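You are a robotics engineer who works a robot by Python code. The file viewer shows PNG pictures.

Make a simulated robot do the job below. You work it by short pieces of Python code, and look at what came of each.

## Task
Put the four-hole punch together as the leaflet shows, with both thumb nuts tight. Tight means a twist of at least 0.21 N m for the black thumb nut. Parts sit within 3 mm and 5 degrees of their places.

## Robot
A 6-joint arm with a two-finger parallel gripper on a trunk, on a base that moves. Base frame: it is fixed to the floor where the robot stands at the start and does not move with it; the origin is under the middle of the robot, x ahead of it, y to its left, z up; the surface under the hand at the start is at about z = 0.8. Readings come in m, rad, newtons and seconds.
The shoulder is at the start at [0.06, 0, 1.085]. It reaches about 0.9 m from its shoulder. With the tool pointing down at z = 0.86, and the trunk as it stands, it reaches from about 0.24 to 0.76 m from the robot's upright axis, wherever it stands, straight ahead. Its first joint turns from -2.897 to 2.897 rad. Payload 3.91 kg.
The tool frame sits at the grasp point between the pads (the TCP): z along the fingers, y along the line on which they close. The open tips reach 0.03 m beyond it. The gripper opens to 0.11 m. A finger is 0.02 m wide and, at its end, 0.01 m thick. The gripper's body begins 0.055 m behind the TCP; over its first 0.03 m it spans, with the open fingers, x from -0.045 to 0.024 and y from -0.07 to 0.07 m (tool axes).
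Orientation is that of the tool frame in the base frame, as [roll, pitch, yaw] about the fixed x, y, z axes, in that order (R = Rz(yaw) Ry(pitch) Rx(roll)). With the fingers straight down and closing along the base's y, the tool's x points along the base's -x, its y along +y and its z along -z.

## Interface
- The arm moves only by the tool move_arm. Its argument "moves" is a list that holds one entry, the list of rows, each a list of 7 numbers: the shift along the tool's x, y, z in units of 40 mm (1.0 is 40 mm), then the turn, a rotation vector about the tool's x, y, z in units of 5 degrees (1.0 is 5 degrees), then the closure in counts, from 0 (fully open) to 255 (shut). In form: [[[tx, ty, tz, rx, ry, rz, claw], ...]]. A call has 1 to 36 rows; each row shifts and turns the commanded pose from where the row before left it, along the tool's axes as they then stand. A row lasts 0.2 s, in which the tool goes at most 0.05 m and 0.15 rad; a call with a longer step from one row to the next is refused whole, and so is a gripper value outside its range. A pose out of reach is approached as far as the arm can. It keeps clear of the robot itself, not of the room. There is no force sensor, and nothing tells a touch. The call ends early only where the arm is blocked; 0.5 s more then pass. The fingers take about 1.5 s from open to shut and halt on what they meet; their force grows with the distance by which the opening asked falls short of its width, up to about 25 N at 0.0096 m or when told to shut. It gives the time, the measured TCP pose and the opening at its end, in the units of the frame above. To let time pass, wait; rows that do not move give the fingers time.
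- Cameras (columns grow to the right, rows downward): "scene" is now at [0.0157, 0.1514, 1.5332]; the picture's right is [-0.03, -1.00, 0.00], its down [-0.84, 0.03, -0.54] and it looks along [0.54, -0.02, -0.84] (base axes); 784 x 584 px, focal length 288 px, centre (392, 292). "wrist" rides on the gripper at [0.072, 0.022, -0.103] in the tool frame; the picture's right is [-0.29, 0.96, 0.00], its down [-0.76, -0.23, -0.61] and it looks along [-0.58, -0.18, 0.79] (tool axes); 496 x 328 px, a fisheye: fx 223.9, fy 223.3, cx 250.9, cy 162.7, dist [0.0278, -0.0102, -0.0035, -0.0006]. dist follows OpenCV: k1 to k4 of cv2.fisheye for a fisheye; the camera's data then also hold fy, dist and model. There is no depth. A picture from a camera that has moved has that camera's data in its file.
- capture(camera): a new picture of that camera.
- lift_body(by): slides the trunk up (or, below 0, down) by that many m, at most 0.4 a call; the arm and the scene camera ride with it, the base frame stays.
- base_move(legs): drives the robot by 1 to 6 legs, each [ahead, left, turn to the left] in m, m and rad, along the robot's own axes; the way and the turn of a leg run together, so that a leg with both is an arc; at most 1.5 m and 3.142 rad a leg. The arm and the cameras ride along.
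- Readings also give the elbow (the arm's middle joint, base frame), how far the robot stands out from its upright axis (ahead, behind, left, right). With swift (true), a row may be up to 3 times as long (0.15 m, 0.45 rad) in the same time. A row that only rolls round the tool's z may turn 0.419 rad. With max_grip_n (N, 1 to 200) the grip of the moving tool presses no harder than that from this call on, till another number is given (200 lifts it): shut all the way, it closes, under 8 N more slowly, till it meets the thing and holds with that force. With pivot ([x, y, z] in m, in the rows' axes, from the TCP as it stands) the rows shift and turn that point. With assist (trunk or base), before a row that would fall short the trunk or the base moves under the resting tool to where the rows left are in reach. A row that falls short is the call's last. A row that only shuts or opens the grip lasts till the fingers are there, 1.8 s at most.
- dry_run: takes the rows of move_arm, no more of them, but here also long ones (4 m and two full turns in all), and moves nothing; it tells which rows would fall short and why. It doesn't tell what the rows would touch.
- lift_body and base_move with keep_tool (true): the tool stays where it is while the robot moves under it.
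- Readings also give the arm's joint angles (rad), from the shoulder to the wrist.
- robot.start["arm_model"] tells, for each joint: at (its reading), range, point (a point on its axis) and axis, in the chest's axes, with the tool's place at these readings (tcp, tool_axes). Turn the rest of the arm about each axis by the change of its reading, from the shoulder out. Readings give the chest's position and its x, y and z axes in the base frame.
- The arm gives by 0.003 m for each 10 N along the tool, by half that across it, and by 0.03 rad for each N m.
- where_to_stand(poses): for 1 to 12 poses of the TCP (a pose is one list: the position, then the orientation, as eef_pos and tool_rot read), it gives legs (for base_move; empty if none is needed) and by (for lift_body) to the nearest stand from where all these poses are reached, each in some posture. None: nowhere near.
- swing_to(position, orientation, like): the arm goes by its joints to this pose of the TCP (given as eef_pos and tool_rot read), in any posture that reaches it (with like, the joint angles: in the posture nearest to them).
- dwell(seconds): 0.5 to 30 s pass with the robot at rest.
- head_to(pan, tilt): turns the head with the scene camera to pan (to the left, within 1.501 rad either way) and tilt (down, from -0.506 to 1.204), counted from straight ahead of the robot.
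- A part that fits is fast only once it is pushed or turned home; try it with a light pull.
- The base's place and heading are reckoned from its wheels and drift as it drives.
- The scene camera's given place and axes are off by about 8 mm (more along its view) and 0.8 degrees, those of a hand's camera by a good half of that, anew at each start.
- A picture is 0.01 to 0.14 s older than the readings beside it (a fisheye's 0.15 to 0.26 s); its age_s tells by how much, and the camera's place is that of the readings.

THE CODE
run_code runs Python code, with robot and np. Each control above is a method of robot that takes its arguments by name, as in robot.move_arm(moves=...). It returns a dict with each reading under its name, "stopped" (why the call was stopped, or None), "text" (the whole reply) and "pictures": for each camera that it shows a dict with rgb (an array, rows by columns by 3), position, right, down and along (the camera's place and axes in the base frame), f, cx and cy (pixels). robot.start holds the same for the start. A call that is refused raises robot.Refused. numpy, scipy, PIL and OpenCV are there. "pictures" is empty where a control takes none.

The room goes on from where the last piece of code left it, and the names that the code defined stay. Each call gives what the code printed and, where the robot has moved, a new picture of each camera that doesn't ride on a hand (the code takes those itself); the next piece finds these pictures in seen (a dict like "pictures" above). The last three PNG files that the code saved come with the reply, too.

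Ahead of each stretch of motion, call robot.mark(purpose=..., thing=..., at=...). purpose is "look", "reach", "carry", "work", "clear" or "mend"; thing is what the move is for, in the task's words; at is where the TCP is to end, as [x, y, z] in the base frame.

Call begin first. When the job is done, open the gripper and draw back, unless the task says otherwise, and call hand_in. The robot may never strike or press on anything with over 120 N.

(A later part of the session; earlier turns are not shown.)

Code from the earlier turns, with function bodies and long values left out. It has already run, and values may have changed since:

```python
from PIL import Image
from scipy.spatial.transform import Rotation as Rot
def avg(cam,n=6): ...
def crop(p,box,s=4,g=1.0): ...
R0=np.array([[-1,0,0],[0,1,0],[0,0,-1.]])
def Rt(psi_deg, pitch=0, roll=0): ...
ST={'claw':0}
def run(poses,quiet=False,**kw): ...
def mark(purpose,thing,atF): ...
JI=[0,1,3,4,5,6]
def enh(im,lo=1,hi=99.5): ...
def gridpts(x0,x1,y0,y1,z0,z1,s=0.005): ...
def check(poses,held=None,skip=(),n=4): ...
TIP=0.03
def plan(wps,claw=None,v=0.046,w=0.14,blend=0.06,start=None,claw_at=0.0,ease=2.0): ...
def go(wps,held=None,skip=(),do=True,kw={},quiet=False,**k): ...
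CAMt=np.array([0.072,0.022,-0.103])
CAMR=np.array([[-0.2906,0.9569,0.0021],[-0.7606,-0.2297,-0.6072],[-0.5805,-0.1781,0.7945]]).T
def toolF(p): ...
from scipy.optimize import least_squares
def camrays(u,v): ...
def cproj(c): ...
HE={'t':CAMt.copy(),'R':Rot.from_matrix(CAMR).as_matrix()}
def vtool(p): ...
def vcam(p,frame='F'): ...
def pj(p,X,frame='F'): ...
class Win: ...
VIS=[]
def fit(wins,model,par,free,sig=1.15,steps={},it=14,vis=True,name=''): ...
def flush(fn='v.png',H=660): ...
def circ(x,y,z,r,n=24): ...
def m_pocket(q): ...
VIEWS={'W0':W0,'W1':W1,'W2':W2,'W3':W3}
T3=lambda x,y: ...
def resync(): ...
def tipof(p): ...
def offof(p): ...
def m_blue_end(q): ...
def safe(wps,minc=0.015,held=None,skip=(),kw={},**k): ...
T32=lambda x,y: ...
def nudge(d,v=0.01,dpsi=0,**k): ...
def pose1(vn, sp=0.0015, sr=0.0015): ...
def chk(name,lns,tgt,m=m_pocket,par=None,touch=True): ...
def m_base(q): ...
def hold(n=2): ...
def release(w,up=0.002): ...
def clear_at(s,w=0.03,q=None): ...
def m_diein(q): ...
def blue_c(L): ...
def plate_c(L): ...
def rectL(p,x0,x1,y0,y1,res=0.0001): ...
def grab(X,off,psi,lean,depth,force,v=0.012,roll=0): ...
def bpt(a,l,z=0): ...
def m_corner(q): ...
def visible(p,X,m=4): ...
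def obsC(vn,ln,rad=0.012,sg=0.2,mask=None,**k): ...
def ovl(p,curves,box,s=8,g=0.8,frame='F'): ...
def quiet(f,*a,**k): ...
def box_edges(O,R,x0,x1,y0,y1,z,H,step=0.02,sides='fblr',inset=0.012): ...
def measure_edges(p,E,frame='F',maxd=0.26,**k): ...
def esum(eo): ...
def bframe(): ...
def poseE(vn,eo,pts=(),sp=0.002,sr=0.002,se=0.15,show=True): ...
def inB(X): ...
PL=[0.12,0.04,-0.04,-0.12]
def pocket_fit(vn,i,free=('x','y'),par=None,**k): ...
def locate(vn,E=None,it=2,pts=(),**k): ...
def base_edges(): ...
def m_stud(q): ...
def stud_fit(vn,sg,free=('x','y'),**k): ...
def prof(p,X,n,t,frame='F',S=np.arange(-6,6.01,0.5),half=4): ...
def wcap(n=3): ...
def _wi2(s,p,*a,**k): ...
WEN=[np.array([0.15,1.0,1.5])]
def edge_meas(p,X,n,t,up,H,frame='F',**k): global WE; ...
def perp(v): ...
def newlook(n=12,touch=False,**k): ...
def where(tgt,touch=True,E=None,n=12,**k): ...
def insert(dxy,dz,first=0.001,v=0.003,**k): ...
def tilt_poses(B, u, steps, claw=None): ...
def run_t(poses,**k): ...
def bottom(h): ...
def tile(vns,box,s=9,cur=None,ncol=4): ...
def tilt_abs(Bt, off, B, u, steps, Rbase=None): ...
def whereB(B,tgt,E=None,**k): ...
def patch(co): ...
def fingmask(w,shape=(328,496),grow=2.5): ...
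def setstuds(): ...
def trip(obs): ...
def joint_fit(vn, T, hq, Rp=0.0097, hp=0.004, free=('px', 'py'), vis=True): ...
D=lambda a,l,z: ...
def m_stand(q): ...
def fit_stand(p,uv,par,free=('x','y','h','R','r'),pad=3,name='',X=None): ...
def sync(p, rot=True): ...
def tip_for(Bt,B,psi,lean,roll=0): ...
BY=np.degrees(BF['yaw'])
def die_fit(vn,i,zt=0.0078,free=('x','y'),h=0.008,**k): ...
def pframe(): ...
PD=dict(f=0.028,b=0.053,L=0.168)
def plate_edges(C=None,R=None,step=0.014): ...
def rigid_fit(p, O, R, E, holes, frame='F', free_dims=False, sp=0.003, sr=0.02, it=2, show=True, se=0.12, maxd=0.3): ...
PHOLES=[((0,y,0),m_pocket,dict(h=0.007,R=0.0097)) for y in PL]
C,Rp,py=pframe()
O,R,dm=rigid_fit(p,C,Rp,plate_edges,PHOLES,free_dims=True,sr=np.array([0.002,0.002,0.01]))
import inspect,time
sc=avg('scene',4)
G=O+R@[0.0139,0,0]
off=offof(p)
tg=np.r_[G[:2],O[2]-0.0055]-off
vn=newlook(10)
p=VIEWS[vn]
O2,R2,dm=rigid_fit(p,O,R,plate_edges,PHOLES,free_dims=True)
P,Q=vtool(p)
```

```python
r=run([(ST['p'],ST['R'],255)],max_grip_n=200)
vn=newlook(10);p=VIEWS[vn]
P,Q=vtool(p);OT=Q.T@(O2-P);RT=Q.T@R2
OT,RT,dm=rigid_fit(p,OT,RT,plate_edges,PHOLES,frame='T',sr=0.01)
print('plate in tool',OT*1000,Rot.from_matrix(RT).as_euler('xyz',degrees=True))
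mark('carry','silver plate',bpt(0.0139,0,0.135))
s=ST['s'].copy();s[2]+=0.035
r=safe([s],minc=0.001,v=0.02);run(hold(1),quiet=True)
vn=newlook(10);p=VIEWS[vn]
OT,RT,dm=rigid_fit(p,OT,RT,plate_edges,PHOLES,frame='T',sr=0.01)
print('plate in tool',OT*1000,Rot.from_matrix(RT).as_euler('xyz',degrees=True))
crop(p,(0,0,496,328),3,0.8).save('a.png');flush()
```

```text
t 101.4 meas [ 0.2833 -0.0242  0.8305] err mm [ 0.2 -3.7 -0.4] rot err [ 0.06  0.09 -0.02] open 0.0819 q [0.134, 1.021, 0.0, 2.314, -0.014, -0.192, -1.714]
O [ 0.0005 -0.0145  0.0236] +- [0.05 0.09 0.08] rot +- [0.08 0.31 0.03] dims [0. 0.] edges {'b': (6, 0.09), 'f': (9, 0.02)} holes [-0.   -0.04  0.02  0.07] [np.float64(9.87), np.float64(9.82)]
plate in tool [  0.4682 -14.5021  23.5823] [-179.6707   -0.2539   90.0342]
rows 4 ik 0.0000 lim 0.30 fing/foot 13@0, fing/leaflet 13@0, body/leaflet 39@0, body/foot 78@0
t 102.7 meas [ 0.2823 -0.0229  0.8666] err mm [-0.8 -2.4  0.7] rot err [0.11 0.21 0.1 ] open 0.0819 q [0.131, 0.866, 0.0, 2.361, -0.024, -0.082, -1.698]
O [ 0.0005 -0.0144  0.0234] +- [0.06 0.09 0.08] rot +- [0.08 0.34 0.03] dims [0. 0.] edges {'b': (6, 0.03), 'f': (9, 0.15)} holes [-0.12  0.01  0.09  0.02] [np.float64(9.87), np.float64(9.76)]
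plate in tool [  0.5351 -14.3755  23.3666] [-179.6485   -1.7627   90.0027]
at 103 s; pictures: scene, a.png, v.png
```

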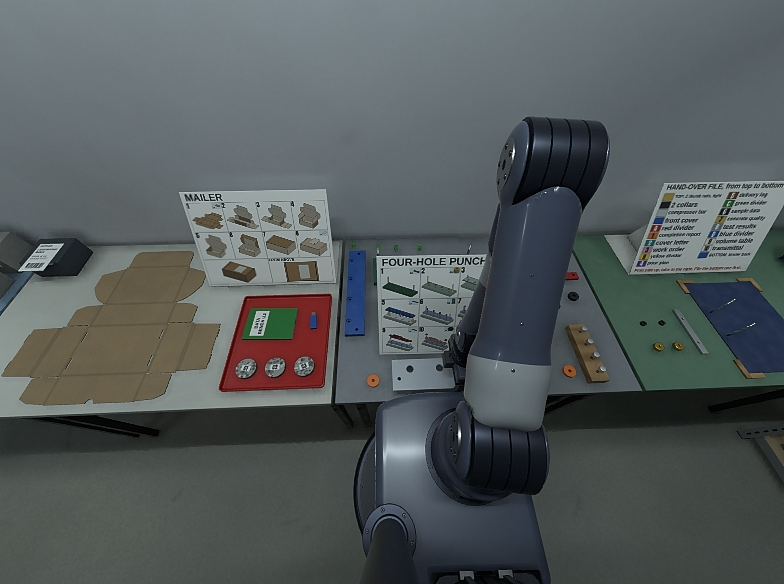

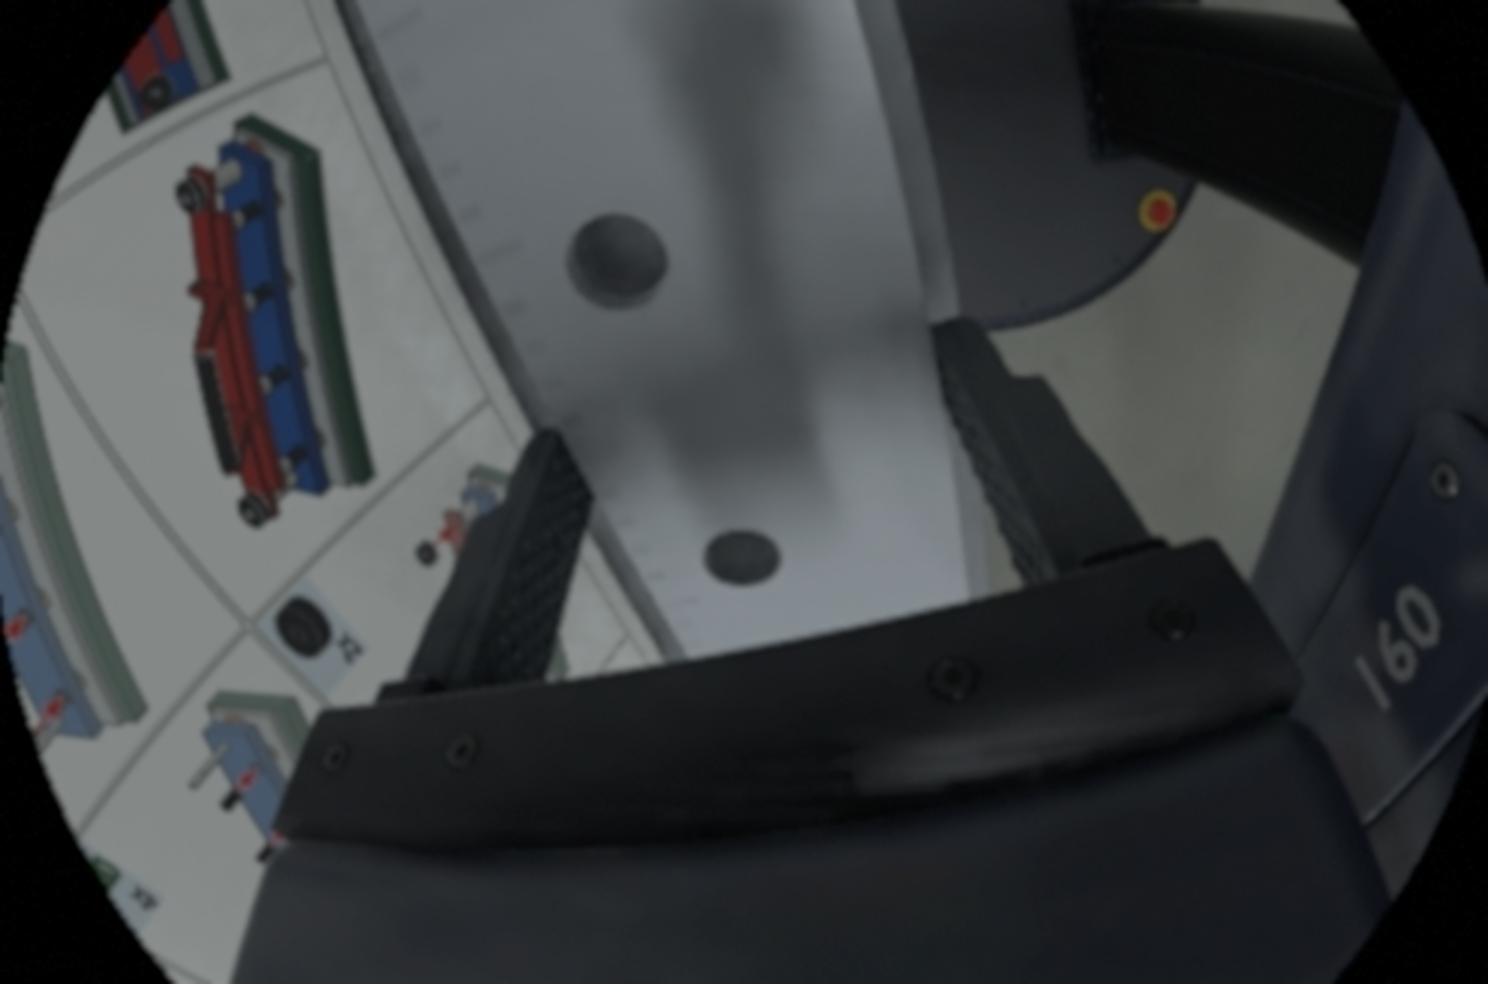

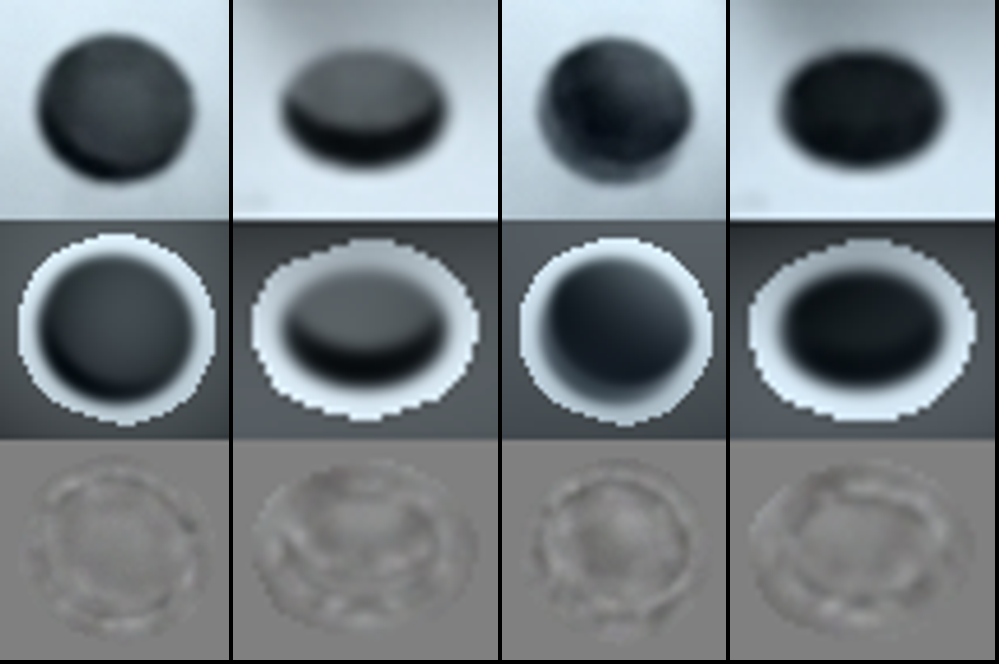

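```python
OT0,RT0,_=rigid_fit(VIEWS['W46'],np.array([0.0005,-0.0145,0.0236]),Rot.from_euler('xyz',[-179.67,-0.1,90.03],degrees=True).as_matrix(),plate_edges,PHOLES,frame='T',sr=0.004)
print(OT0*1000,Rot.from_matrix(RT0).as_euler('xyz',degrees=True))
VIS.clear()
P1,Q1=vtool(VIEWS['W43']);print('REF1 tip',inB(tipof(VIEWS['W43']))*1000,Rot.from_matrix(Q1@R0.T).as_euler('xyz',degrees=True),'BY',BY, 'off',offof(VIEWS['W43']))
HP=gridpts(-0.17,0.17,-0.042,0.042,0.023,0.031,0.01)
T=bpt(0.0144,0,0.106)
wps=[(0.30,-0.02,0.93,91.15,0,0),(0.41,-0.01,1.125,85,0,0),(0.50,0.0,1.135,0,0,0),(0.635,T[1],1.125,BY-90+6,0,0),(T[0],T[1],1.05,BY-90,0,0),(*T,BY-90,0,0)]
qs=go(wps,held=HP,do=False,v=0.04,w=0.13,blend=0.05)
print(qs[::4][:,JI].round(2))
poses,s=plan(wps,v=0.04,w=0.13,blend=0.05);check(poses,HP,n=10);
```

```text
O [ 0.0005 -0.0145  0.0236] +- [0.04 0.08 0.08] rot +- [0.07 0.19 0.03] dims [0. 0.] edges {'b': (6, 0.09), 'f': (9, 0.02)} holes [-0.03 -0.03  0.01  0.07] [np.float64(9.87), np.float64(9.81)]
[  0.4693 -14.5168  23.5726] [-179.666    -0.1558   90.0331]
REF1 tip [ 10.1954  -0.0014 100.5819] [ -0.0454  -0.5329 -87.5798] BY 2.5619432422202557 off [-0.0018 -0.0001 -0.0004]
rows 36 ik err 0.0000 limit margin [2.75 1.02 0.29 2.84 0.61 1.3 ] |  held/studL 10@35, held/studR 10@35, held/leaflet 37@0, held/foot 41@0
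[[ 0.12  0.8   2.36 -0.02 -0.02 -1.69]
 [ 0.08  0.25  2.2   0.    0.7  -1.63]
 [ 0.04  0.17  1.81  0.    1.16 -1.39]
 [ 0.02  0.25  1.67  0.    1.22 -0.86]
 [ 0.01  0.33  1.56  0.    1.25 -0.34]
 [-0.    0.42  1.43  0.    1.29  0.19]
 [-0.02  0.55  1.26  0.    1.33  0.72]
 [-0.04  0.69  1.07  0.    1.39  1.25]
 [-0.05  0.91  1.01  0.    1.22  1.57]]
rows 36 ik err 0.0000 limit margin [2.75 1.02 0.29 2.84 0.61 1.3 ] |  held/studL 10@35, held/studR 10@35, held/leaflet 37@0, held/foot 41@0, body/leaflet 59@0, fing/foot 64@0, held/prop 65@6, fing/leaflet 67@16, body/wall 80@35, held/wall 85@25
at 103 s; pictures: none, as the robot has not moved
```

```python
T=bpt(0.0144,0,0.108);wps[-1]=(*T,BY-90,0,0)
r=safe(wps,minc=0.008,held=HP,v=0.04,w=0.13,blend=0.05);run(hold(1),quiet=True)
vn=newlook(14);p=VIEWS[vn]
OT,RT,dm=rigid_fit(p,OT0,RT0,plate_edges,PHOLES,frame='T',sr=0.004)
print('plate in tool',OT*1000,Rot.from_matrix(RT).as_euler('xyz',degrees=True))
print('raw tip',inB(tipof(p))*1000)
crop(p,(0,0,496,328),3,0.8).save('a.png');flush()
sc=avg('scene',8);enh(crop(sc,(330,200,560,300),7)).save('b.png')
```

```text
rows 36 ik 0.0000 lim 0.29 held/studL 12@35, held/studR 12@35, fing/leaflet 33@0, held/leaflet 37@0
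t 110.8 meas [0.6565 0.0287 0.9575] err mm [-1.4 -1.3 -0.3] rot err [ 0.13 -0.26  0.26] open 0.0819 q [-0.044, 1.025, 0.0, 1.082, 0.003, 1.028, 1.56]
O [ 0.0007 -0.0145  0.0231] +- [0.04 0.11 0.1 ] rot +- [0.1  0.2  0.04] dims [0. 0.] edges {'b': (6, 0.06), 'f': (7, 0.13)} holes [ 0.05 -0.14 -0.12  0.67] [np.float64(9.91), np.float64(9.91)]
plate in tool [  0.6812 -14.523   23.0787] [179.9238  -0.2496  90.1704]
raw tip [ 12.0253  -1.2705 106.5716]
at 112 s; pictures: scene, a.png, v.png, b.png
```

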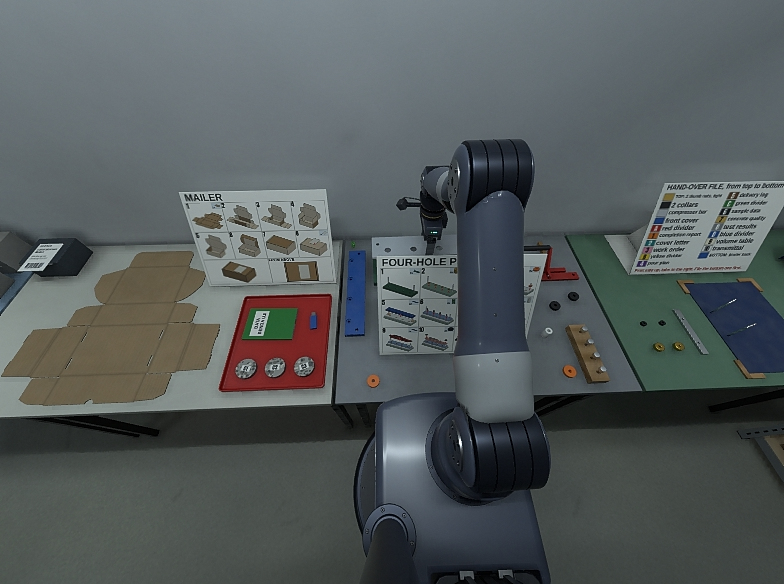

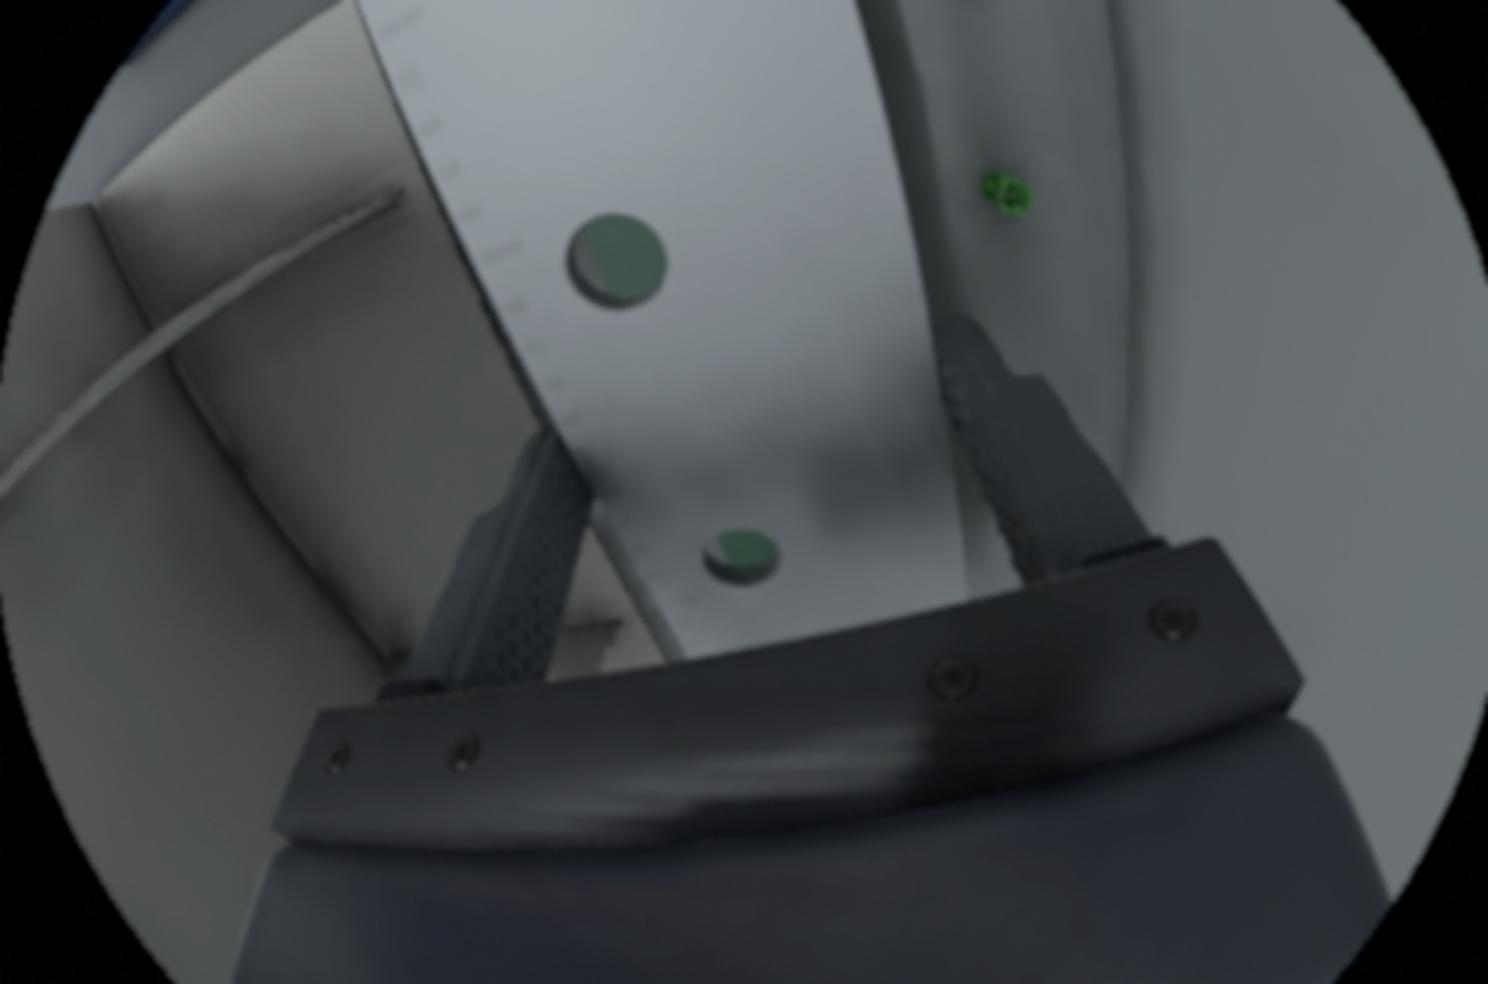

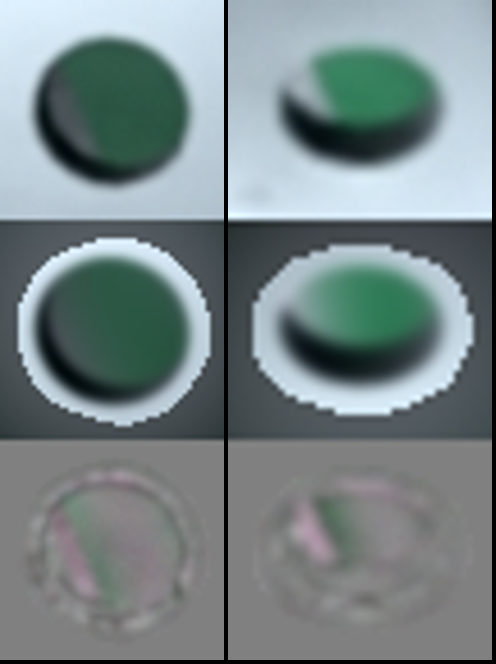

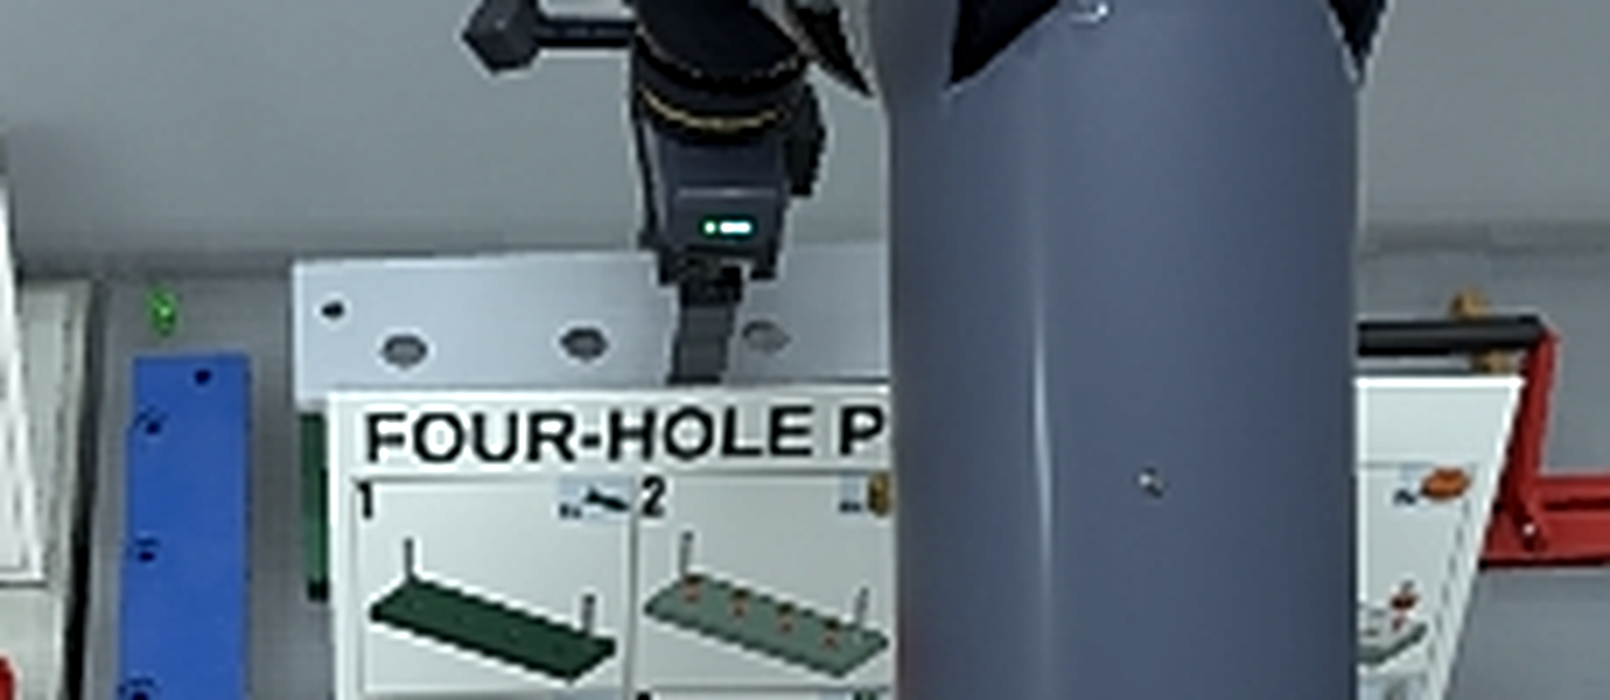

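```python
REF=VIEWS['W43'];print('V',REF['V'][:3]*1000,np.degrees(REF['V'][3:]))
for nm,(P,Q) in (('raw',toolF(REF)),('fit',vtool(REF)),('cur raw',toolF(p))): print(nm,inB(P+TIP*Q[:,2])*1000,Rot.from_matrix(Q@Rt(BY-90).T).as_rotvec(degrees=True))
for k in sorted(VIEWS,key=lambda x:(len(x),x)):
    v=VIEWS[k]
    if 'V' in v and k[0]=='W': print(k,(v['V'][:3]*1000).round(1),np.degrees(v['V'][3:]).round(2),'psi %.0f'%np.degrees(np.arctan2(*(vtool(v)[1]@R0.T)[[1,0],0])),inB(tipof(v)).round(3))
```

```text
V [0.8541 2.4646 0.2897] [-0.3238 -0.0256  0.0764]
raw [  9.2259  -2.2553 100.2911] [-0.2106  0.0485 -0.2182]
fit [ 10.1954  -0.0014 100.5819] [-0.5344  0.0222 -0.1419]
cur raw [ 12.0253  -1.2705 106.5716] [ 0.0312 -0.2949 -0.0515]
W0 [ 0.  -0.1  0. ] [ 0.03 -0.01  0.  ] psi -22 [-0.309 -0.072  0.287]
W1 [ 0.5 -0.9 -0.7] [-0.09 -0.05 -0.06] psi 0 [-0.25   0.059  0.346]
W2 [-0.1  0.4 -1.1] [-0.    0.01  0.08] psi 0 [-0.028 -0.027  0.298]
W3 [-0.3  0.3  1.3] [-0.01 -0.01 -0.02] psi -110 [-0.315  0.243  0.182]
W4 [0.5 1.1 2.4] [ 0.07 -0.07 -0.05] psi -110 [-0.299  0.241  0.041]
W5 [1.3 0.6 0.1] [ 0.01 -0.03  0.06] psi -110 [-0.303  0.238  0.004]
W6 [ 1.6 -0.3 -0.6] [-0.14  0.13 -0.06] psi -90 [-0.364  0.25   0.004]
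W7 [1.6 0.3 0.1] [ 0.14 -0.08  0.01] psi -90 [-0.36   0.248 -0.016]
W8 [-0.7 -0.3 -0.8] [-0.05  0.04 -0.03] psi -10 [-0.     0.039  0.043]
W9 [-0.7 -0.1 -0.3] [ 0.02  0.04 -0.02] psi -10 [-0.002  0.04   0.01 ]
W10 [-1.3  0.2 -0. ] [ 0.03 -0.09  0.06] psi -10 [-0.001  0.039  0.005]
W11 [-0.1  1.   0.3] [-0.    0.    0.02] psi -10 [0.001 0.04  0.005]
W12 [-0.6 -0.1  1.8] [-0.02  0.   -0.01] psi -10 [-0.001  0.04   0.003]
W13 [-0.3 -0.2  0.3] [-0.01  0.    0.01] psi -10 [-0.     0.04   0.001]
W14 [-1.4 -0.1 -0.4] [ 0.03 -0.01 -0.01] psi -10 [-0.     0.04   0.046]
W15 [-0.2 -1.9 -0.9] [-0.07  0.1   0.03] psi 90 [-0.277  0.187  0.012]
W16 [-0.5 -0.5  0.4] [ 0.01 -0.06  0.02] psi 90 [-0.277  0.189 -0.017]
W17 [ 1.  -0.7  0.6] [-0.01 -0.01 -0.08] psi 100 [-0.001 -0.121  0.072]
W18 [ 0.5 -1.5 -0.3] [ 0.01 -0.    0.01] psi 100 [ 0.    -0.122  0.008]
W19 [ 1.4 -1.3 -0.8] [ 0.02 -0.   -0.03] psi 100 [ 0.001 -0.121  0.002]
W20 [ 1.4 -1.4 -0.4] [ 0.03 -0.   -0.05] psi 100 [ 0.001 -0.121  0.002]
W21 [ 1.7 -0.8  0.9] [ 0.05 -0.    0.05] psi 100 [ 0.    -0.122  0.002]
W22 [ 1.2  0.3 -0.1] [ 0.06 -0.   -0.03] psi 100 [ 0.    -0.122  0.002]
W23 [ 0.4 -0.1 -0.1] [ 0.   -0.   -0.05] psi 100 [-0.    -0.121  0.003]
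W24 [ 0.5 -1.1  0.8] [-0.02 -0.01 -0.07] psi 100 [ 0.001 -0.12   0.002]
W25 [ 1.5 -1.2  1.3] [ 0.21 -0.   -0.1 ] psi 100 [ 0.001 -0.12   0.002]
W26 [ 1.2 -0.8 -0.8] [ 0.06 -0.    0.02] psi 100 [ 0.001 -0.123  0.003]
W27 [ 0.8 -1.5  1.1] [-0.01 -0.01 -0.08] psi 100 [ 0.002 -0.123  0.002]
W28 [ 1.2 -0.7 -0.3] [ 0.02 -0.   -0.09] psi 100 [ 0.001 -0.121  0.003]
W29 [ 0.8 -1.3 -0.2] [ 0.01 -0.    0.04] psi 100 [-0.001 -0.121  0.003]
W30 [ 0.8 -0.6 -0.6] [ 0.02  0.   -0.1 ] psi 100 [-0.001 -0.121  0.002]
W31 [ 0.7 -0.6 -0.7] [ 0.04  0.   -0.08] psi 100 [-0.001 -0.121  0.002]
W32 [-0.9  1.  -1. ] [-0.    0.01  0.03] psi -0 [ 0.107 -0.223  0.014]
W33 [-0.8 -0.  -0.5] [-0.01 -0.    0.02] psi 0 [ 0.107 -0.225 -0.012]
W34 [ 1.8  1.5 -0.8] [-0.34 -0.03  0.04] psi -90 [ 0.002 -0.04   0.033]
W35 [ 1.6  0.1 -0.1] [-0.3  -0.01  0.12] psi -90 [ 0.    -0.039  0.009]
W36 [ 0.6  0.1 -1.6] [-0.31 -0.01  0.12] psi -90 [-0.    -0.041  0.004]
W37 [ 1.2  0.2 -1. ] [ 0.   -0.01 -0.  ] psi -100 [-0.353 -0.289  0.016]
W38 [ 1.6 -0.3 -0.7] [-0.01 -0.01 -0.02] psi -100 [-0.355 -0.287 -0.009]
W39 [ 1.2  1.9 -1.4] [-0.02 -0.01 -0.03] psi -105 [0.005 0.121 0.076]
W40 [ 0.6  2.3 -0.8] [ 0.02 -0.    0.05] psi -92 [-0.002  0.121  0.012]
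W41 [ 0.8  2.5 -0.6] [-0.03 -0.    0.04] psi -92 [0.    0.122 0.01 ]
W42 [ 1.9  2.9 -0.2] [ 0.02 -0.01 -0.02] psi -92 [-0.     0.121  0.006]
W43 [0.9 2.5 0.3] [-0.32 -0.03  0.08] psi -88 [ 0.01  -0.     0.101]
at 112 s; pictures: none, as the robot has not moved
```

```python
Ty=Rot.from_euler('y',-0.32,degrees=True).as_matrix();c0=np.array([0,0,0.028])
HEold=dict(HE)
for k,v in VIEWS.items():
    if 'tool' in v:
        P,Q=v['tool'];Q2=Q@Ty.T;v['tool']=(P+Q@c0-Q2@c0,Q2)
HE['R']=Ty@HE['R'];HE['t']=c0+Ty@(HE['t']-c0)
OT0=c0+Ty@(OT0-c0);RT0=Ty@RT0
print(OT0*1000,Rot.from_matrix(RT0).as_euler('xyz',degrees=True))
WEN[0]=np.array([0.15,1.0,1.5])
locate('W43')
pts=[]
for i in (1,2,3):
    Y=die_fit('W43',i);pts.append((bpt(0,PL[i],0.0078),pj(REF,Y),0.25))
locate('W43',pts=pts)
P,Q=vtool(REF);print(inB(P+TIP*Q[:,2])*1000,Rot.from_matrix(Q@Rt(BY-90).T).as_rotvec(degrees=True))
VIS.clear()
from scipy.ndimage import map_coordinates as mc
def planept(p,uv,pl):
    o,R=vcam(p);d=camrays(uv[...,0],uv[...,1])@R.T;X0,n=pl;return o+d*(((X0-o)@n)/(d@n))[...,None]
PLT=lambda z:(np.array([0,0,z]),np.array([0,0,1.]))
for nm,uv,pl in (('propfoot',(400,192),PLT(0.803)),('corner',(97,203),PLT(0.803)),('crease',(300,560),PLT(0.803)),('ledge',(250,65),PLT(0.803)),('spring',(1025,190),PLT(0.81)),('rprop',(620,628),PLT(0.803)),('wall',(1150,200),PLT(0.801))):
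    print(nm,planept(REF,np.array(T3(*uv)),pl))
a=np.hstack([np.asarray(enh(crop(v,(0,0,260,240),3,0.6))) for v in (REF,p)]);Image.fromarray(a).save('a.png')
a=np.hstack([np.asarray(enh(crop(v,(270,0,400,130),6,0.8))) for v in (REF,p)]);Image.fromarray(a).save('b.png')
```

```text
[  0.494  -14.5168  23.5753] [-179.986    -0.1557   90.034 ]
W43 corr [0.97 0.05 0.18] +- [0.3  2.   0.19] [ 0.02 -0.01  0.09] edges {'b': (9, 0.04), 'f': (10, 0.04)} pts [] tip-cmd [-1.7  -2.32 -0.53]
W43 die 2 [ 0.13 -2.18] {} rms 3.00
W43 die 3 [-0.54 -3.31] {} rms 1.57
W43 die 4 [-0.25 -2.65] {} rms 1.67
W43 corr [0.92 2.35 0.06] +- [0.27 0.39 0.18] [0.07 0.01 0.11] edges {'b': (8, 0.03), 'f': (10, 0.05)} pts [[-0.06, 0.28], [0.19, -0.73], [0.09, -0.04]] tip-cmd [-1.75  0.01 -0.65]
[ 10.2492   0.0853 100.3479] [-0.139   0.0573 -0.1055]
propfoot [0.5291 0.0934 0.803 ]
corner [0.3567 0.1715 0.803 ]
crease [ 0.3478 -0.0671  0.803 ]
ledge [0.4853 0.1741 0.803 ]
spring [0.7576 0.0324 0.81  ]
rprop [ 0.5271 -0.161   0.803 ]
wall [0.8163 0.0191 0.801 ]
at 112 s; pictures: a.png, b.png
```

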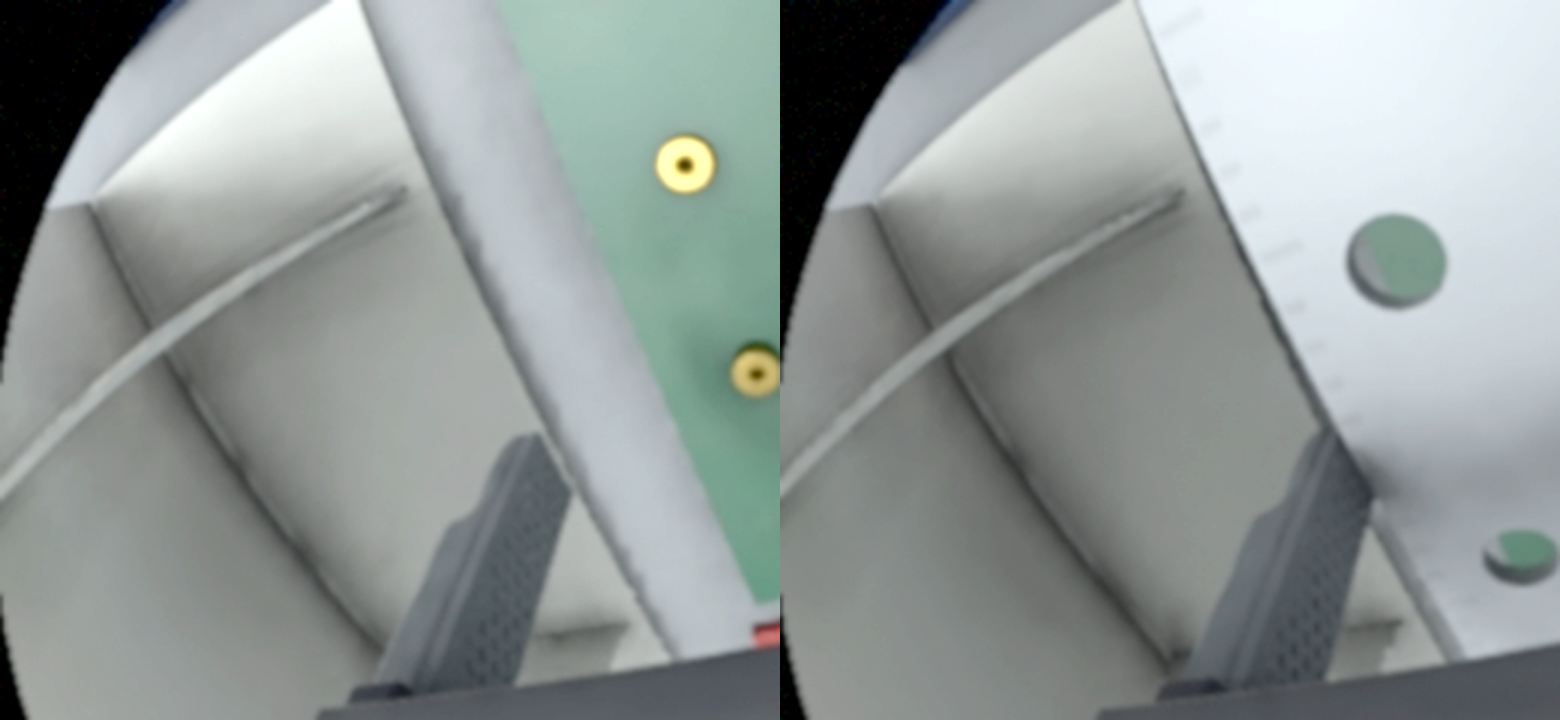

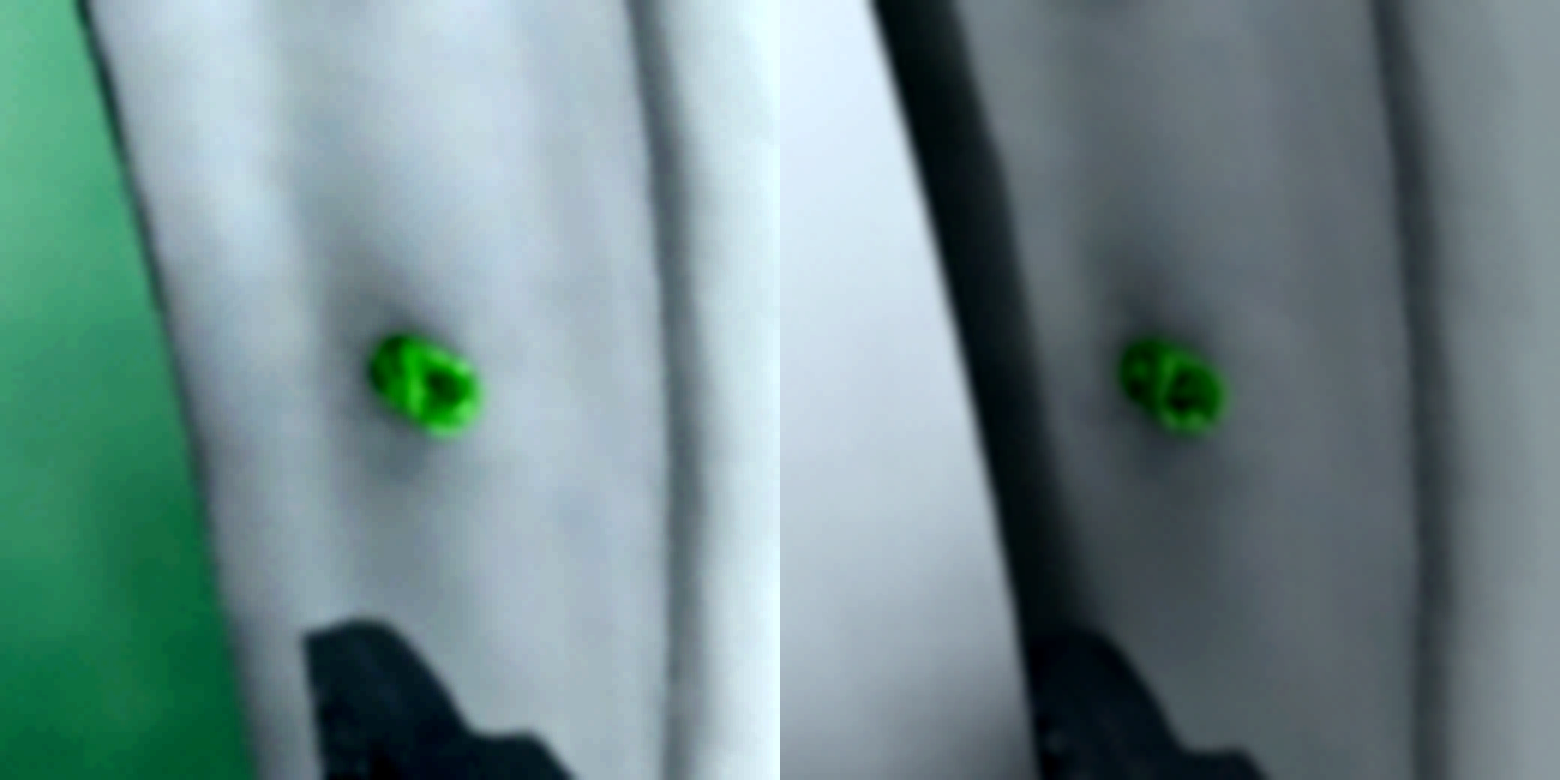

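```python
for it in range(2):
    pts=[]
    for i in (1,2,3):
        Y=die_fit('W43',i);pts.append((bpt(0,PL[i],0.0078),pj(REF,Y),0.25))
    locate('W43',pts=pts)
P,Q=vtool(REF);print(inB(P+TIP*Q[:,2])*1000,Rot.from_matrix(Q@Rt(BY-90).T).as_rotvec(degrees=True))
VIS.clear()
def pl3(A,B): 
    A=np.array([A[0],0,A[1]]);d=np.array([B[0],0,B[1]])-A;n=np.cross(d,[0,1,0]);return A,n/np.linalg.norm(n)
LBK=pl3((0.352,0.803),(0.506,1.064));PROP=pl3((0.529,0.803),(0.47,1.0))
def reg(ref,cur,patches,sp=0.0015,sr=0.002,eo=(),show=True,mask=None,sg=0.12,start=None):
    # patches: (u,v,radius,plane,channels); every patch gives a shift with its information matrix
    P0,Q0=toolF(cur);A=np.log(ref['rgbf']+4);B=np.log(cur['rgbf']+4)
    ch=lambda I:dict(y=I.mean(-1),g=I[...,1]-(I[...,0]+I[...,2])/2,b=I[...,2]-(I[...,0]+I[...,1])/2,r=I[...,0]-(I[...,1]+I[...,2])/2)
    A,B=ch(A),ch(B);x=np.zeros(6) if start is None else start
    def cam(x):
        Q=Rot.from_rotvec(x[3:]).as_matrix()@Q0;return P0+x[:3]+Q@HE['t'],Q@HE['R']
    for it in range(3):
        o,Rc=cam(x);M=[]
        for u,v,rad,pl,c in patches:
            g=np.arange(-rad,rad+.1,1.0);uu,vv=np.meshgrid(u+g,v+g);m=np.hypot(uu-u,vv-v)<=rad+.3
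            uv=np.stack([uu[m],vv[m]],-1);X=planept(ref,uv,pl);w=cproj((X-o)@Rc)
            a=mc(A[c],[uv[:,1],uv[:,0]],order=3,mode='nearest');G=np.c_[a,np.ones(len(a)),(uv-[u,v])/rad];Pj=np.eye(len(a))-G@np.linalg.pinv(G)
            Bs=B[c]
            def f(d):
                b=mc(Bs,[w[:,1]+d[1],w[:,0]+d[0]],order=1 if False else 3,mode='nearest');b0=b-np.c_[G[:,1:]]@np.linalg.lstsq(G[:,1:],b,rcond=None)[0]
                return np.r_[Pj@b/np.linalg.norm(b0),d*0.01]
            s=least_squares(f,np.zeros(2),diff_step=None,x_scale=1.0)
            H=s.jac[:-2].T@s.jac[:-2];e,V=np.linalg.eigh(H);res=np.linalg.norm(s.fun[:-2])
            Xc=planept(ref,np.array([u,v],float),pl);uc=cproj((Xc-o)@Rc)+s.x
            W=[V[:,1]/(sg*max(1,res/0.15))]+([V[:,0]/(sg*max(1,res/0.15))*np.sqrt(e[0]/e[1])] if e[0]/e[1]>0.2 else [])
            M.append((Xc,uc,np.array(W),res))
        def F(x):
            o,Rc=cam(x);return np.concatenate([W@(cproj((X-o)@Rc)-uc) for X,uc,W,_ in M]+[[(cproj((e['X']-o)@Rc)-e['u'])@e['n']/0.15 for e in eo],x[:3]/sp,x[3:]/sr])
        s=least_squares(F,x,x_scale=1e-3,loss='soft_l1',f_scale=1.5);x=s.x
    cur['tool']=(P0+x[:3],Rot.from_rotvec(x[3:]).as_matrix()@Q0);cur['V']=x;sd=np.sqrt(np.diag(np.linalg.inv(s.jac.T@s.jac)))
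    if show:
        o,Rc=cam(x);print('corr',(x[:3]*1000).round(2),'+-',(sd[:3]*1000).round(2),np.degrees(x[3:]).round(2),'+-',np.degrees(sd[3:]).round(2))
        print([((W/np.linalg.norm(W,axis=1)[:,None]@(cproj((X-o)@Rc)-uc)).round(2).tolist(),round(r_,2)) for X,uc,W,r_ in M])
    return x
PT=[(*T3(1025,191),14,PLT(0.812),'g'),(*T3(385,200),8,PLT(0.808),'y'),(*T3(300,28),7,PLT(0.803),'y'),(*T3(235,75),7,PLT(0.803),'y'),(*T3(170,130),7,PLT(0.803),'y'),(*T3(97,203),8,PLT(0.803),'y'),
    (*T3(125,275),6,PLT(0.803),'y'),(*T3(215,430),7,PLT(0.803),'y'),(*T3(275,520),7,PLT(0.803),'y'),(*T3(335,597),7,PLT(0.803),'y'),(*T3(600,630),7,PLT(0.803),'y'),
    (*T3(270,265),8,PROP,'y'),(*T3(80,410),8,PROP,'y'),
    (*T3(1137,50),8,PLT(0.801),'y'),(*T3(1148,170),8,PLT(0.801),'y'),(*T3(1152,290),8,PLT(0.801),'y'),(*T3(1150,390),7,PLT(0.801),'y')]
t0=time.time();x=reg(REF,p,PT);print(time.time()-t0)
def plate_err(p,OT=None,RT=None):
    P,Q=vtool(p);OT=OT0 if OT is None else OT;RT=RT0 if RT is None else RT;out=[]
    for sg in (1,-1):
        X=inB(P+Q@(OT+RT@[0.025,0.15*sg,-0.007]));out.append(X-[0.025,0.15*np.sign(X[1]),0.095]);print('hole-stud',np.sign(X[1]),(out[-1]*1000).round(2))
    print('rot',Rot.from_matrix(bframe()[1].T@Q@RT).as_rotvec(degrees=True).round(2));return np.array(out)
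plate_err(p)
C,Rb,_=bframe();fe=np.array([bpt(-0.04,l) for l in np.arange(-0.17,0.17,0.004)]);be=np.array([bpt(0.0648,l) for l in np.arange(-0.17,0.17,0.004)])
a=np.hstack([np.asarray(ovl(p,[fe,be],b,14)) for b in ((180,62,230,112),(222,160,272,210))]);Image.fromarray(a).save('a.png')
```

```text
W43 die 2 [0.08 0.24] {} rms 2.34
W43 die 3 [-0.45 -0.86] {} rms 1.50
W43 die 4 [-0.04 -0.02] {} rms 1.75
W43 corr [0.92 2.35 0.07] +- [0.27 0.39 0.18] [0.07 0.01 0.11] edges {'b': (8, 0.03), 'f': (10, 0.05)} pts [[-0.0, 0.25], [0.17, -0.76], [0.03, -0.02]] tip-cmd [-1.75  0.01 -0.64]
W43 die 2 [0.09 0.23] {} rms 2.34
W43 die 3 [-0.45 -0.87] {} rms 1.50
W43 die 4 [0. 0.] {} rms 1.75
W43 corr [0.92 2.35 0.07] +- [0.27 0.38 0.18] [0.07 0.01 0.1 ] edges {'b': (8, 0.03), 'f': (10, 0.05)} pts [[-0.01, 0.25], [0.17, -0.77], [0.01, -0.01]] tip-cmd [-1.76  0.01 -0.64]
[ 10.2428   0.0855 100.3632] [-0.1413  0.0563 -0.1161]
code94:31: RuntimeWarning: invalid value encountered in scalar divide
  W=[V[:,1]/(sg*max(1,res/0.15))]+([V[:,0]/(sg*max(1,res/0.15))*np.sqrt(e[0]/e[1])] if e[0]/e[1]>0.2 else [])
corr [0.94 0.26 0.34] +- [0.37 0.27 0.44] [-0.02 -0.    0.03] +- [0.09 0.08 0.05]
[([-1.02, 0.12], np.float64(0.21)), ([0.09], np.float64(0.83)), ([0.13], np.float64(0.77)), ([0.11], np.float64(0.74)), ([0.09], np.float64(0.69)), ([0.07], np.float64(0.65)), ([0.05], np.float64(0.4)), ([0.01], np.float64(0.47)), ([0.0], np.float64(0.44)), ([0.0], np.float64(0.47)), ([0.0], np.float64(0.58)), ([0.06], np.float64(0.73)), ([-0.03], np.float64(0.78)), ([0.08], np.float64(0.19)), ([0.05], np.float64(0.2)), ([0.03], np.float64(0.14)), ([0.01], np.float64(0.16))]
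6.700544357299805
hole-stud 1.0 [-1.42 -0.58 11.36]
hole-stud -1.0 [-1.7  -0.58 11.29]
rot [ 0.01 -0.14 -0.05]
at 112 s; pictures: a.png
```

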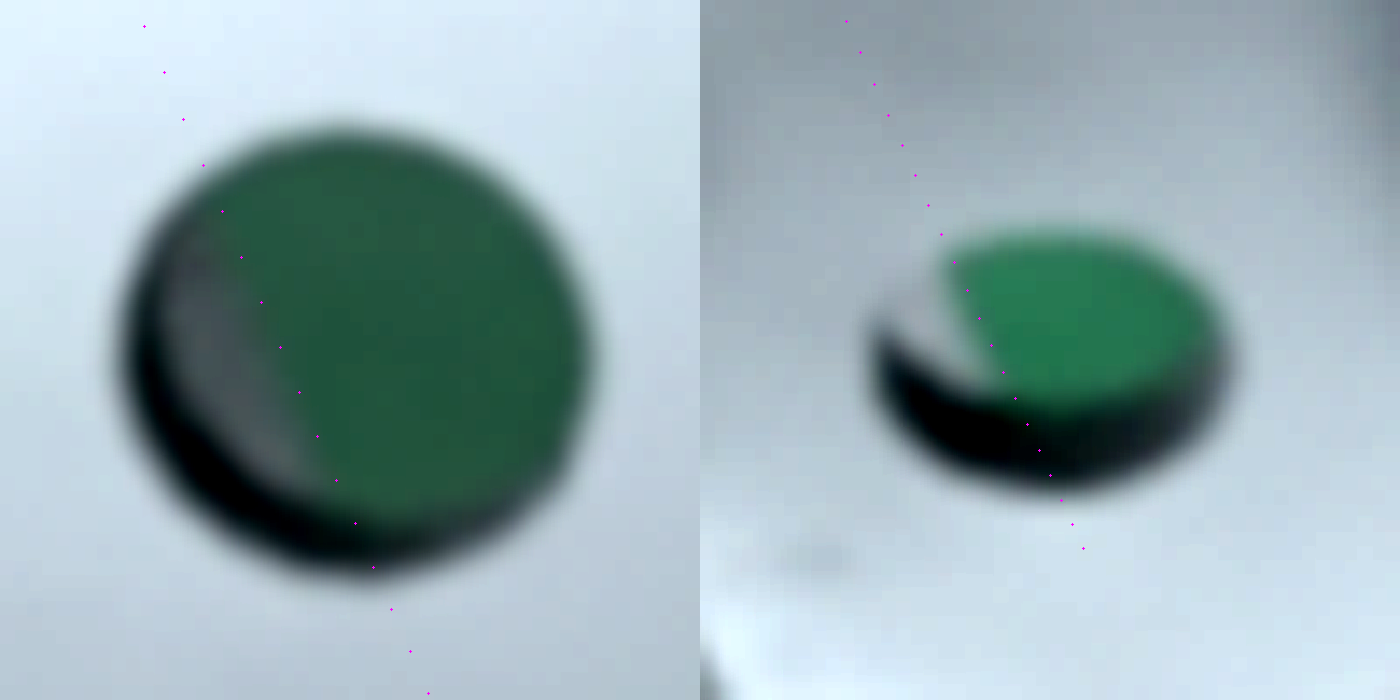

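```python
src=inspect.getsource(reg).replace("np.log(ref['rgbf']+4)","np.log(ref['rgbf'].astype(float)+4)").replace("np.log(cur['rgbf']+4)","np.log(cur['rgbf'].astype(float)+4)")
src=src.replace("A,B=ch(A),ch(B);","A,B=ch(A),ch(B);B={k:spline_filter(v,3,mode='nearest') for k,v in B.items()};").replace("order=1 if False else 3,mode='nearest'","order=3,mode='nearest',prefilter=False")
from scipy.ndimage import spline_filter
REGSRC=src;exec(src)
t0=time.time();x=reg(REF,p,PT);print(time.time()-t0)
plate_err(p)
a=np.hstack([np.asarray(ovl(p,[fe,be],b,14)) for b in ((180,62,230,112),(222,160,272,210))]);Image.fromarray(a).save('a.png')
```

```text
corr [ 1.63  1.53 -0.57] +- [0.38 0.13 0.22] [ 0.09 -0.04  0.01] +- [0.04 0.07 0.03]
[([-0.07, 0.01], np.float64(0.16)), ([-0.07], np.float64(0.31)), ([-0.01], np.float64(0.08)), ([-0.01], np.float64(0.06)), ([-0.01], np.float64(0.08)), ([0.01, -0.16], np.float64(0.17)), ([0.04], np.float64(0.16)), ([-0.0], np.float64(0.09)), ([-0.1], np.float64(0.09)), ([1.17], np.float64(0.42)), ([-0.08, 0.62], np.float64(0.3)), ([0.23], np.float64(0.18)), ([-0.05], np.float64(0.13)), ([-0.08], np.float64(0.06)), ([-0.08], np.float64(0.13)), ([0.39], np.float64(0.09)), ([0.0], np.float64(0.14))]
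2.472182512283325
hole-stud 1.0 [-0.59  0.71 10.75]
hole-stud -1.0 [-0.98  0.71 10.09]
rot [ 0.13 -0.19 -0.07]
at 112 s; pictures: a.png
```

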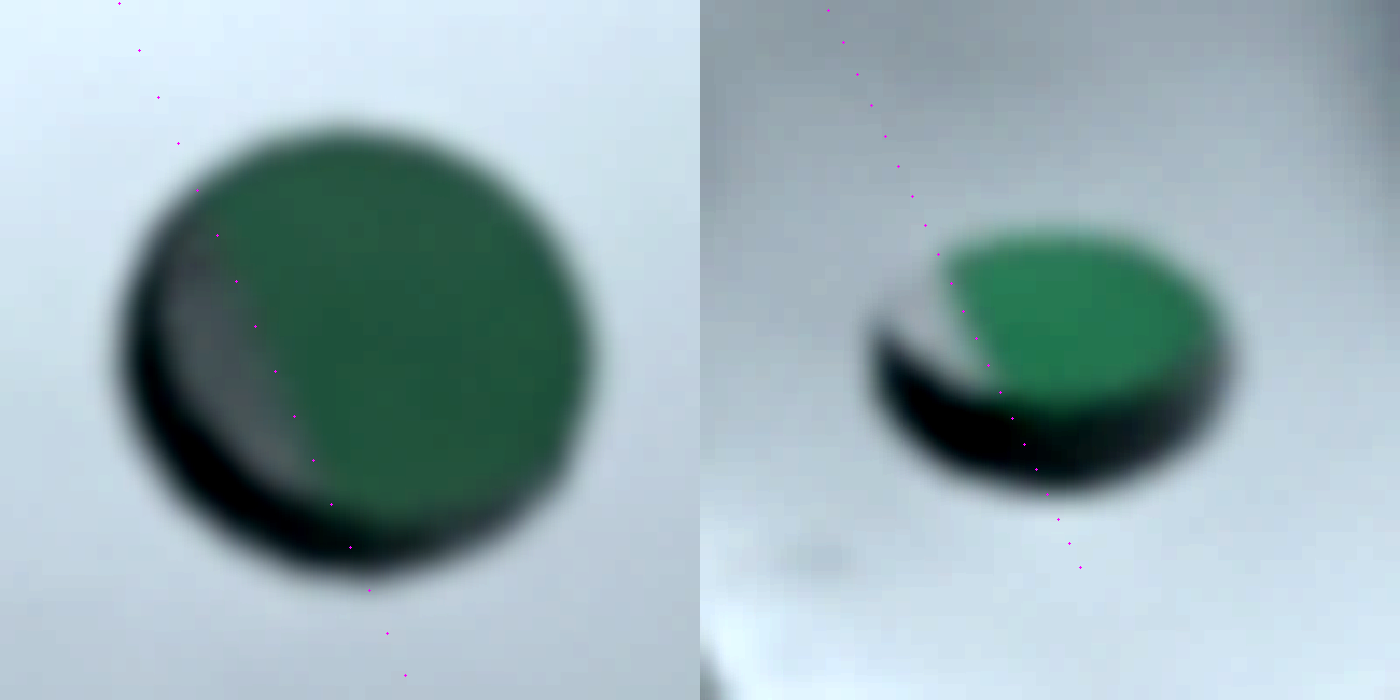

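```python
def pshift(a,b,u,v,rad):
    A=np.log(a['rgbf'].astype(float)+4).mean(-1);B=spline_filter(np.log(b['rgbf'].astype(float)+4).mean(-1),3,mode='nearest')
    g=np.arange(-rad,rad+.1);uu,vv=np.meshgrid(u+g,v+g);m=np.hypot(uu-u,vv-v)<=rad+.3;uv=np.stack([uu[m],vv[m]],-1);d0=(uv-[u,v])/rad
    G=np.c_[mc(A,[uv[:,1],uv[:,0]],order=3),np.ones(len(uv)),d0,d0**2,d0.prod(1)];Pj=np.eye(len(uv))-G@np.linalg.pinv(G);G1=G[:,1:];P1=np.eye(len(uv))-G1@np.linalg.pinv(G1)
    def f(d):
        b_=mc(B,[uv[:,1]+d[1],uv[:,0]+d[0]],order=3,prefilter=False);return np.r_[Pj@b_/np.linalg.norm(P1@b_),d*0.01]
    s=least_squares(f,np.zeros(2));return s.x.round(2),round(float(np.linalg.norm(s.fun)),2)
for uv,rad in (((512,250),6),((412,20),5),((436,125),4),((520,306),4)): print(pshift(VIEWS['W46'],p,*T3(*uv),rad))
e=plate_err(p).mean(0);Rb=bframe()[1]
d=Rb@np.r_[-e[:2],0.002-e[2]]
r=nudge(d,v=0.005,dpsi=0.06);run(hold(1),quiet=True)
vn=newlook(14);p=VIEWS[vn];x=reg(REF,p,PT[:9]+PT[11:]);e=plate_err(p)
a=np.hstack([np.asarray(ovl(p,[fe,be],b,14)) for b in ((180,62,230,112),(222,160,272,210))]);Image.fromarray(a).save('a.png')
sc=avg('scene',8);enh(crop(sc,(360,225,440,270),16)).save('b.png')
```

```text
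(array([-0.02,  0.04]), 0.21)
(array([ 0.02, -0.03]), 0.2)
(array([-0.2,  0. ]), 0.29)
(array([ 0.01, -0.06]), 0.32)
hole-stud 1.0 [-0.59  0.71 10.75]
hole-stud -1.0 [-0.98  0.71 10.09]
rot [ 0.13 -0.19 -0.07]
t 113.0 meas [0.6569 0.0277 0.9488] err mm [-1.9 -1.6 -0.6] rot err [ 0.07 -0.26 -0.2 ] open 0.0819 q [-0.04, 1.038, 0.0, 1.079, 0.002, 1.019, 1.566]
corr [ 1.22  2.54 -0.49] +- [0.4  0.15 0.24] [-0.06 -0.    0.04] +- [0.04 0.07 0.04]
[([-0.04, -0.04], np.float64(0.2)), ([0.06], np.float64(0.33)), ([0.04], np.float64(0.03)), ([-0.01], np.float64(0.03)), ([-0.04], np.float64(0.05)), ([0.08, -0.1], np.float64(0.24)), ([-0.01], np.float64(0.17)), ([0.06], np.float64(0.19)), ([-0.04], np.float64(0.14)), ([0.1], np.float64(0.31)), ([-0.05], np.float64(0.15)), ([-0.07], np.float64(0.09)), ([0.08], np.float64(0.14)), ([0.24], np.float64(0.1)), ([-0.22], np.float64(0.11))]
hole-stud 1.0 [-0.22 -1.1   3.93]
hole-stud -1.0 [-0.19 -1.1   3.59]
rot [ 0.07 -0.21  0.01]
at 113 s; pictures: scene, a.png, b.png
```

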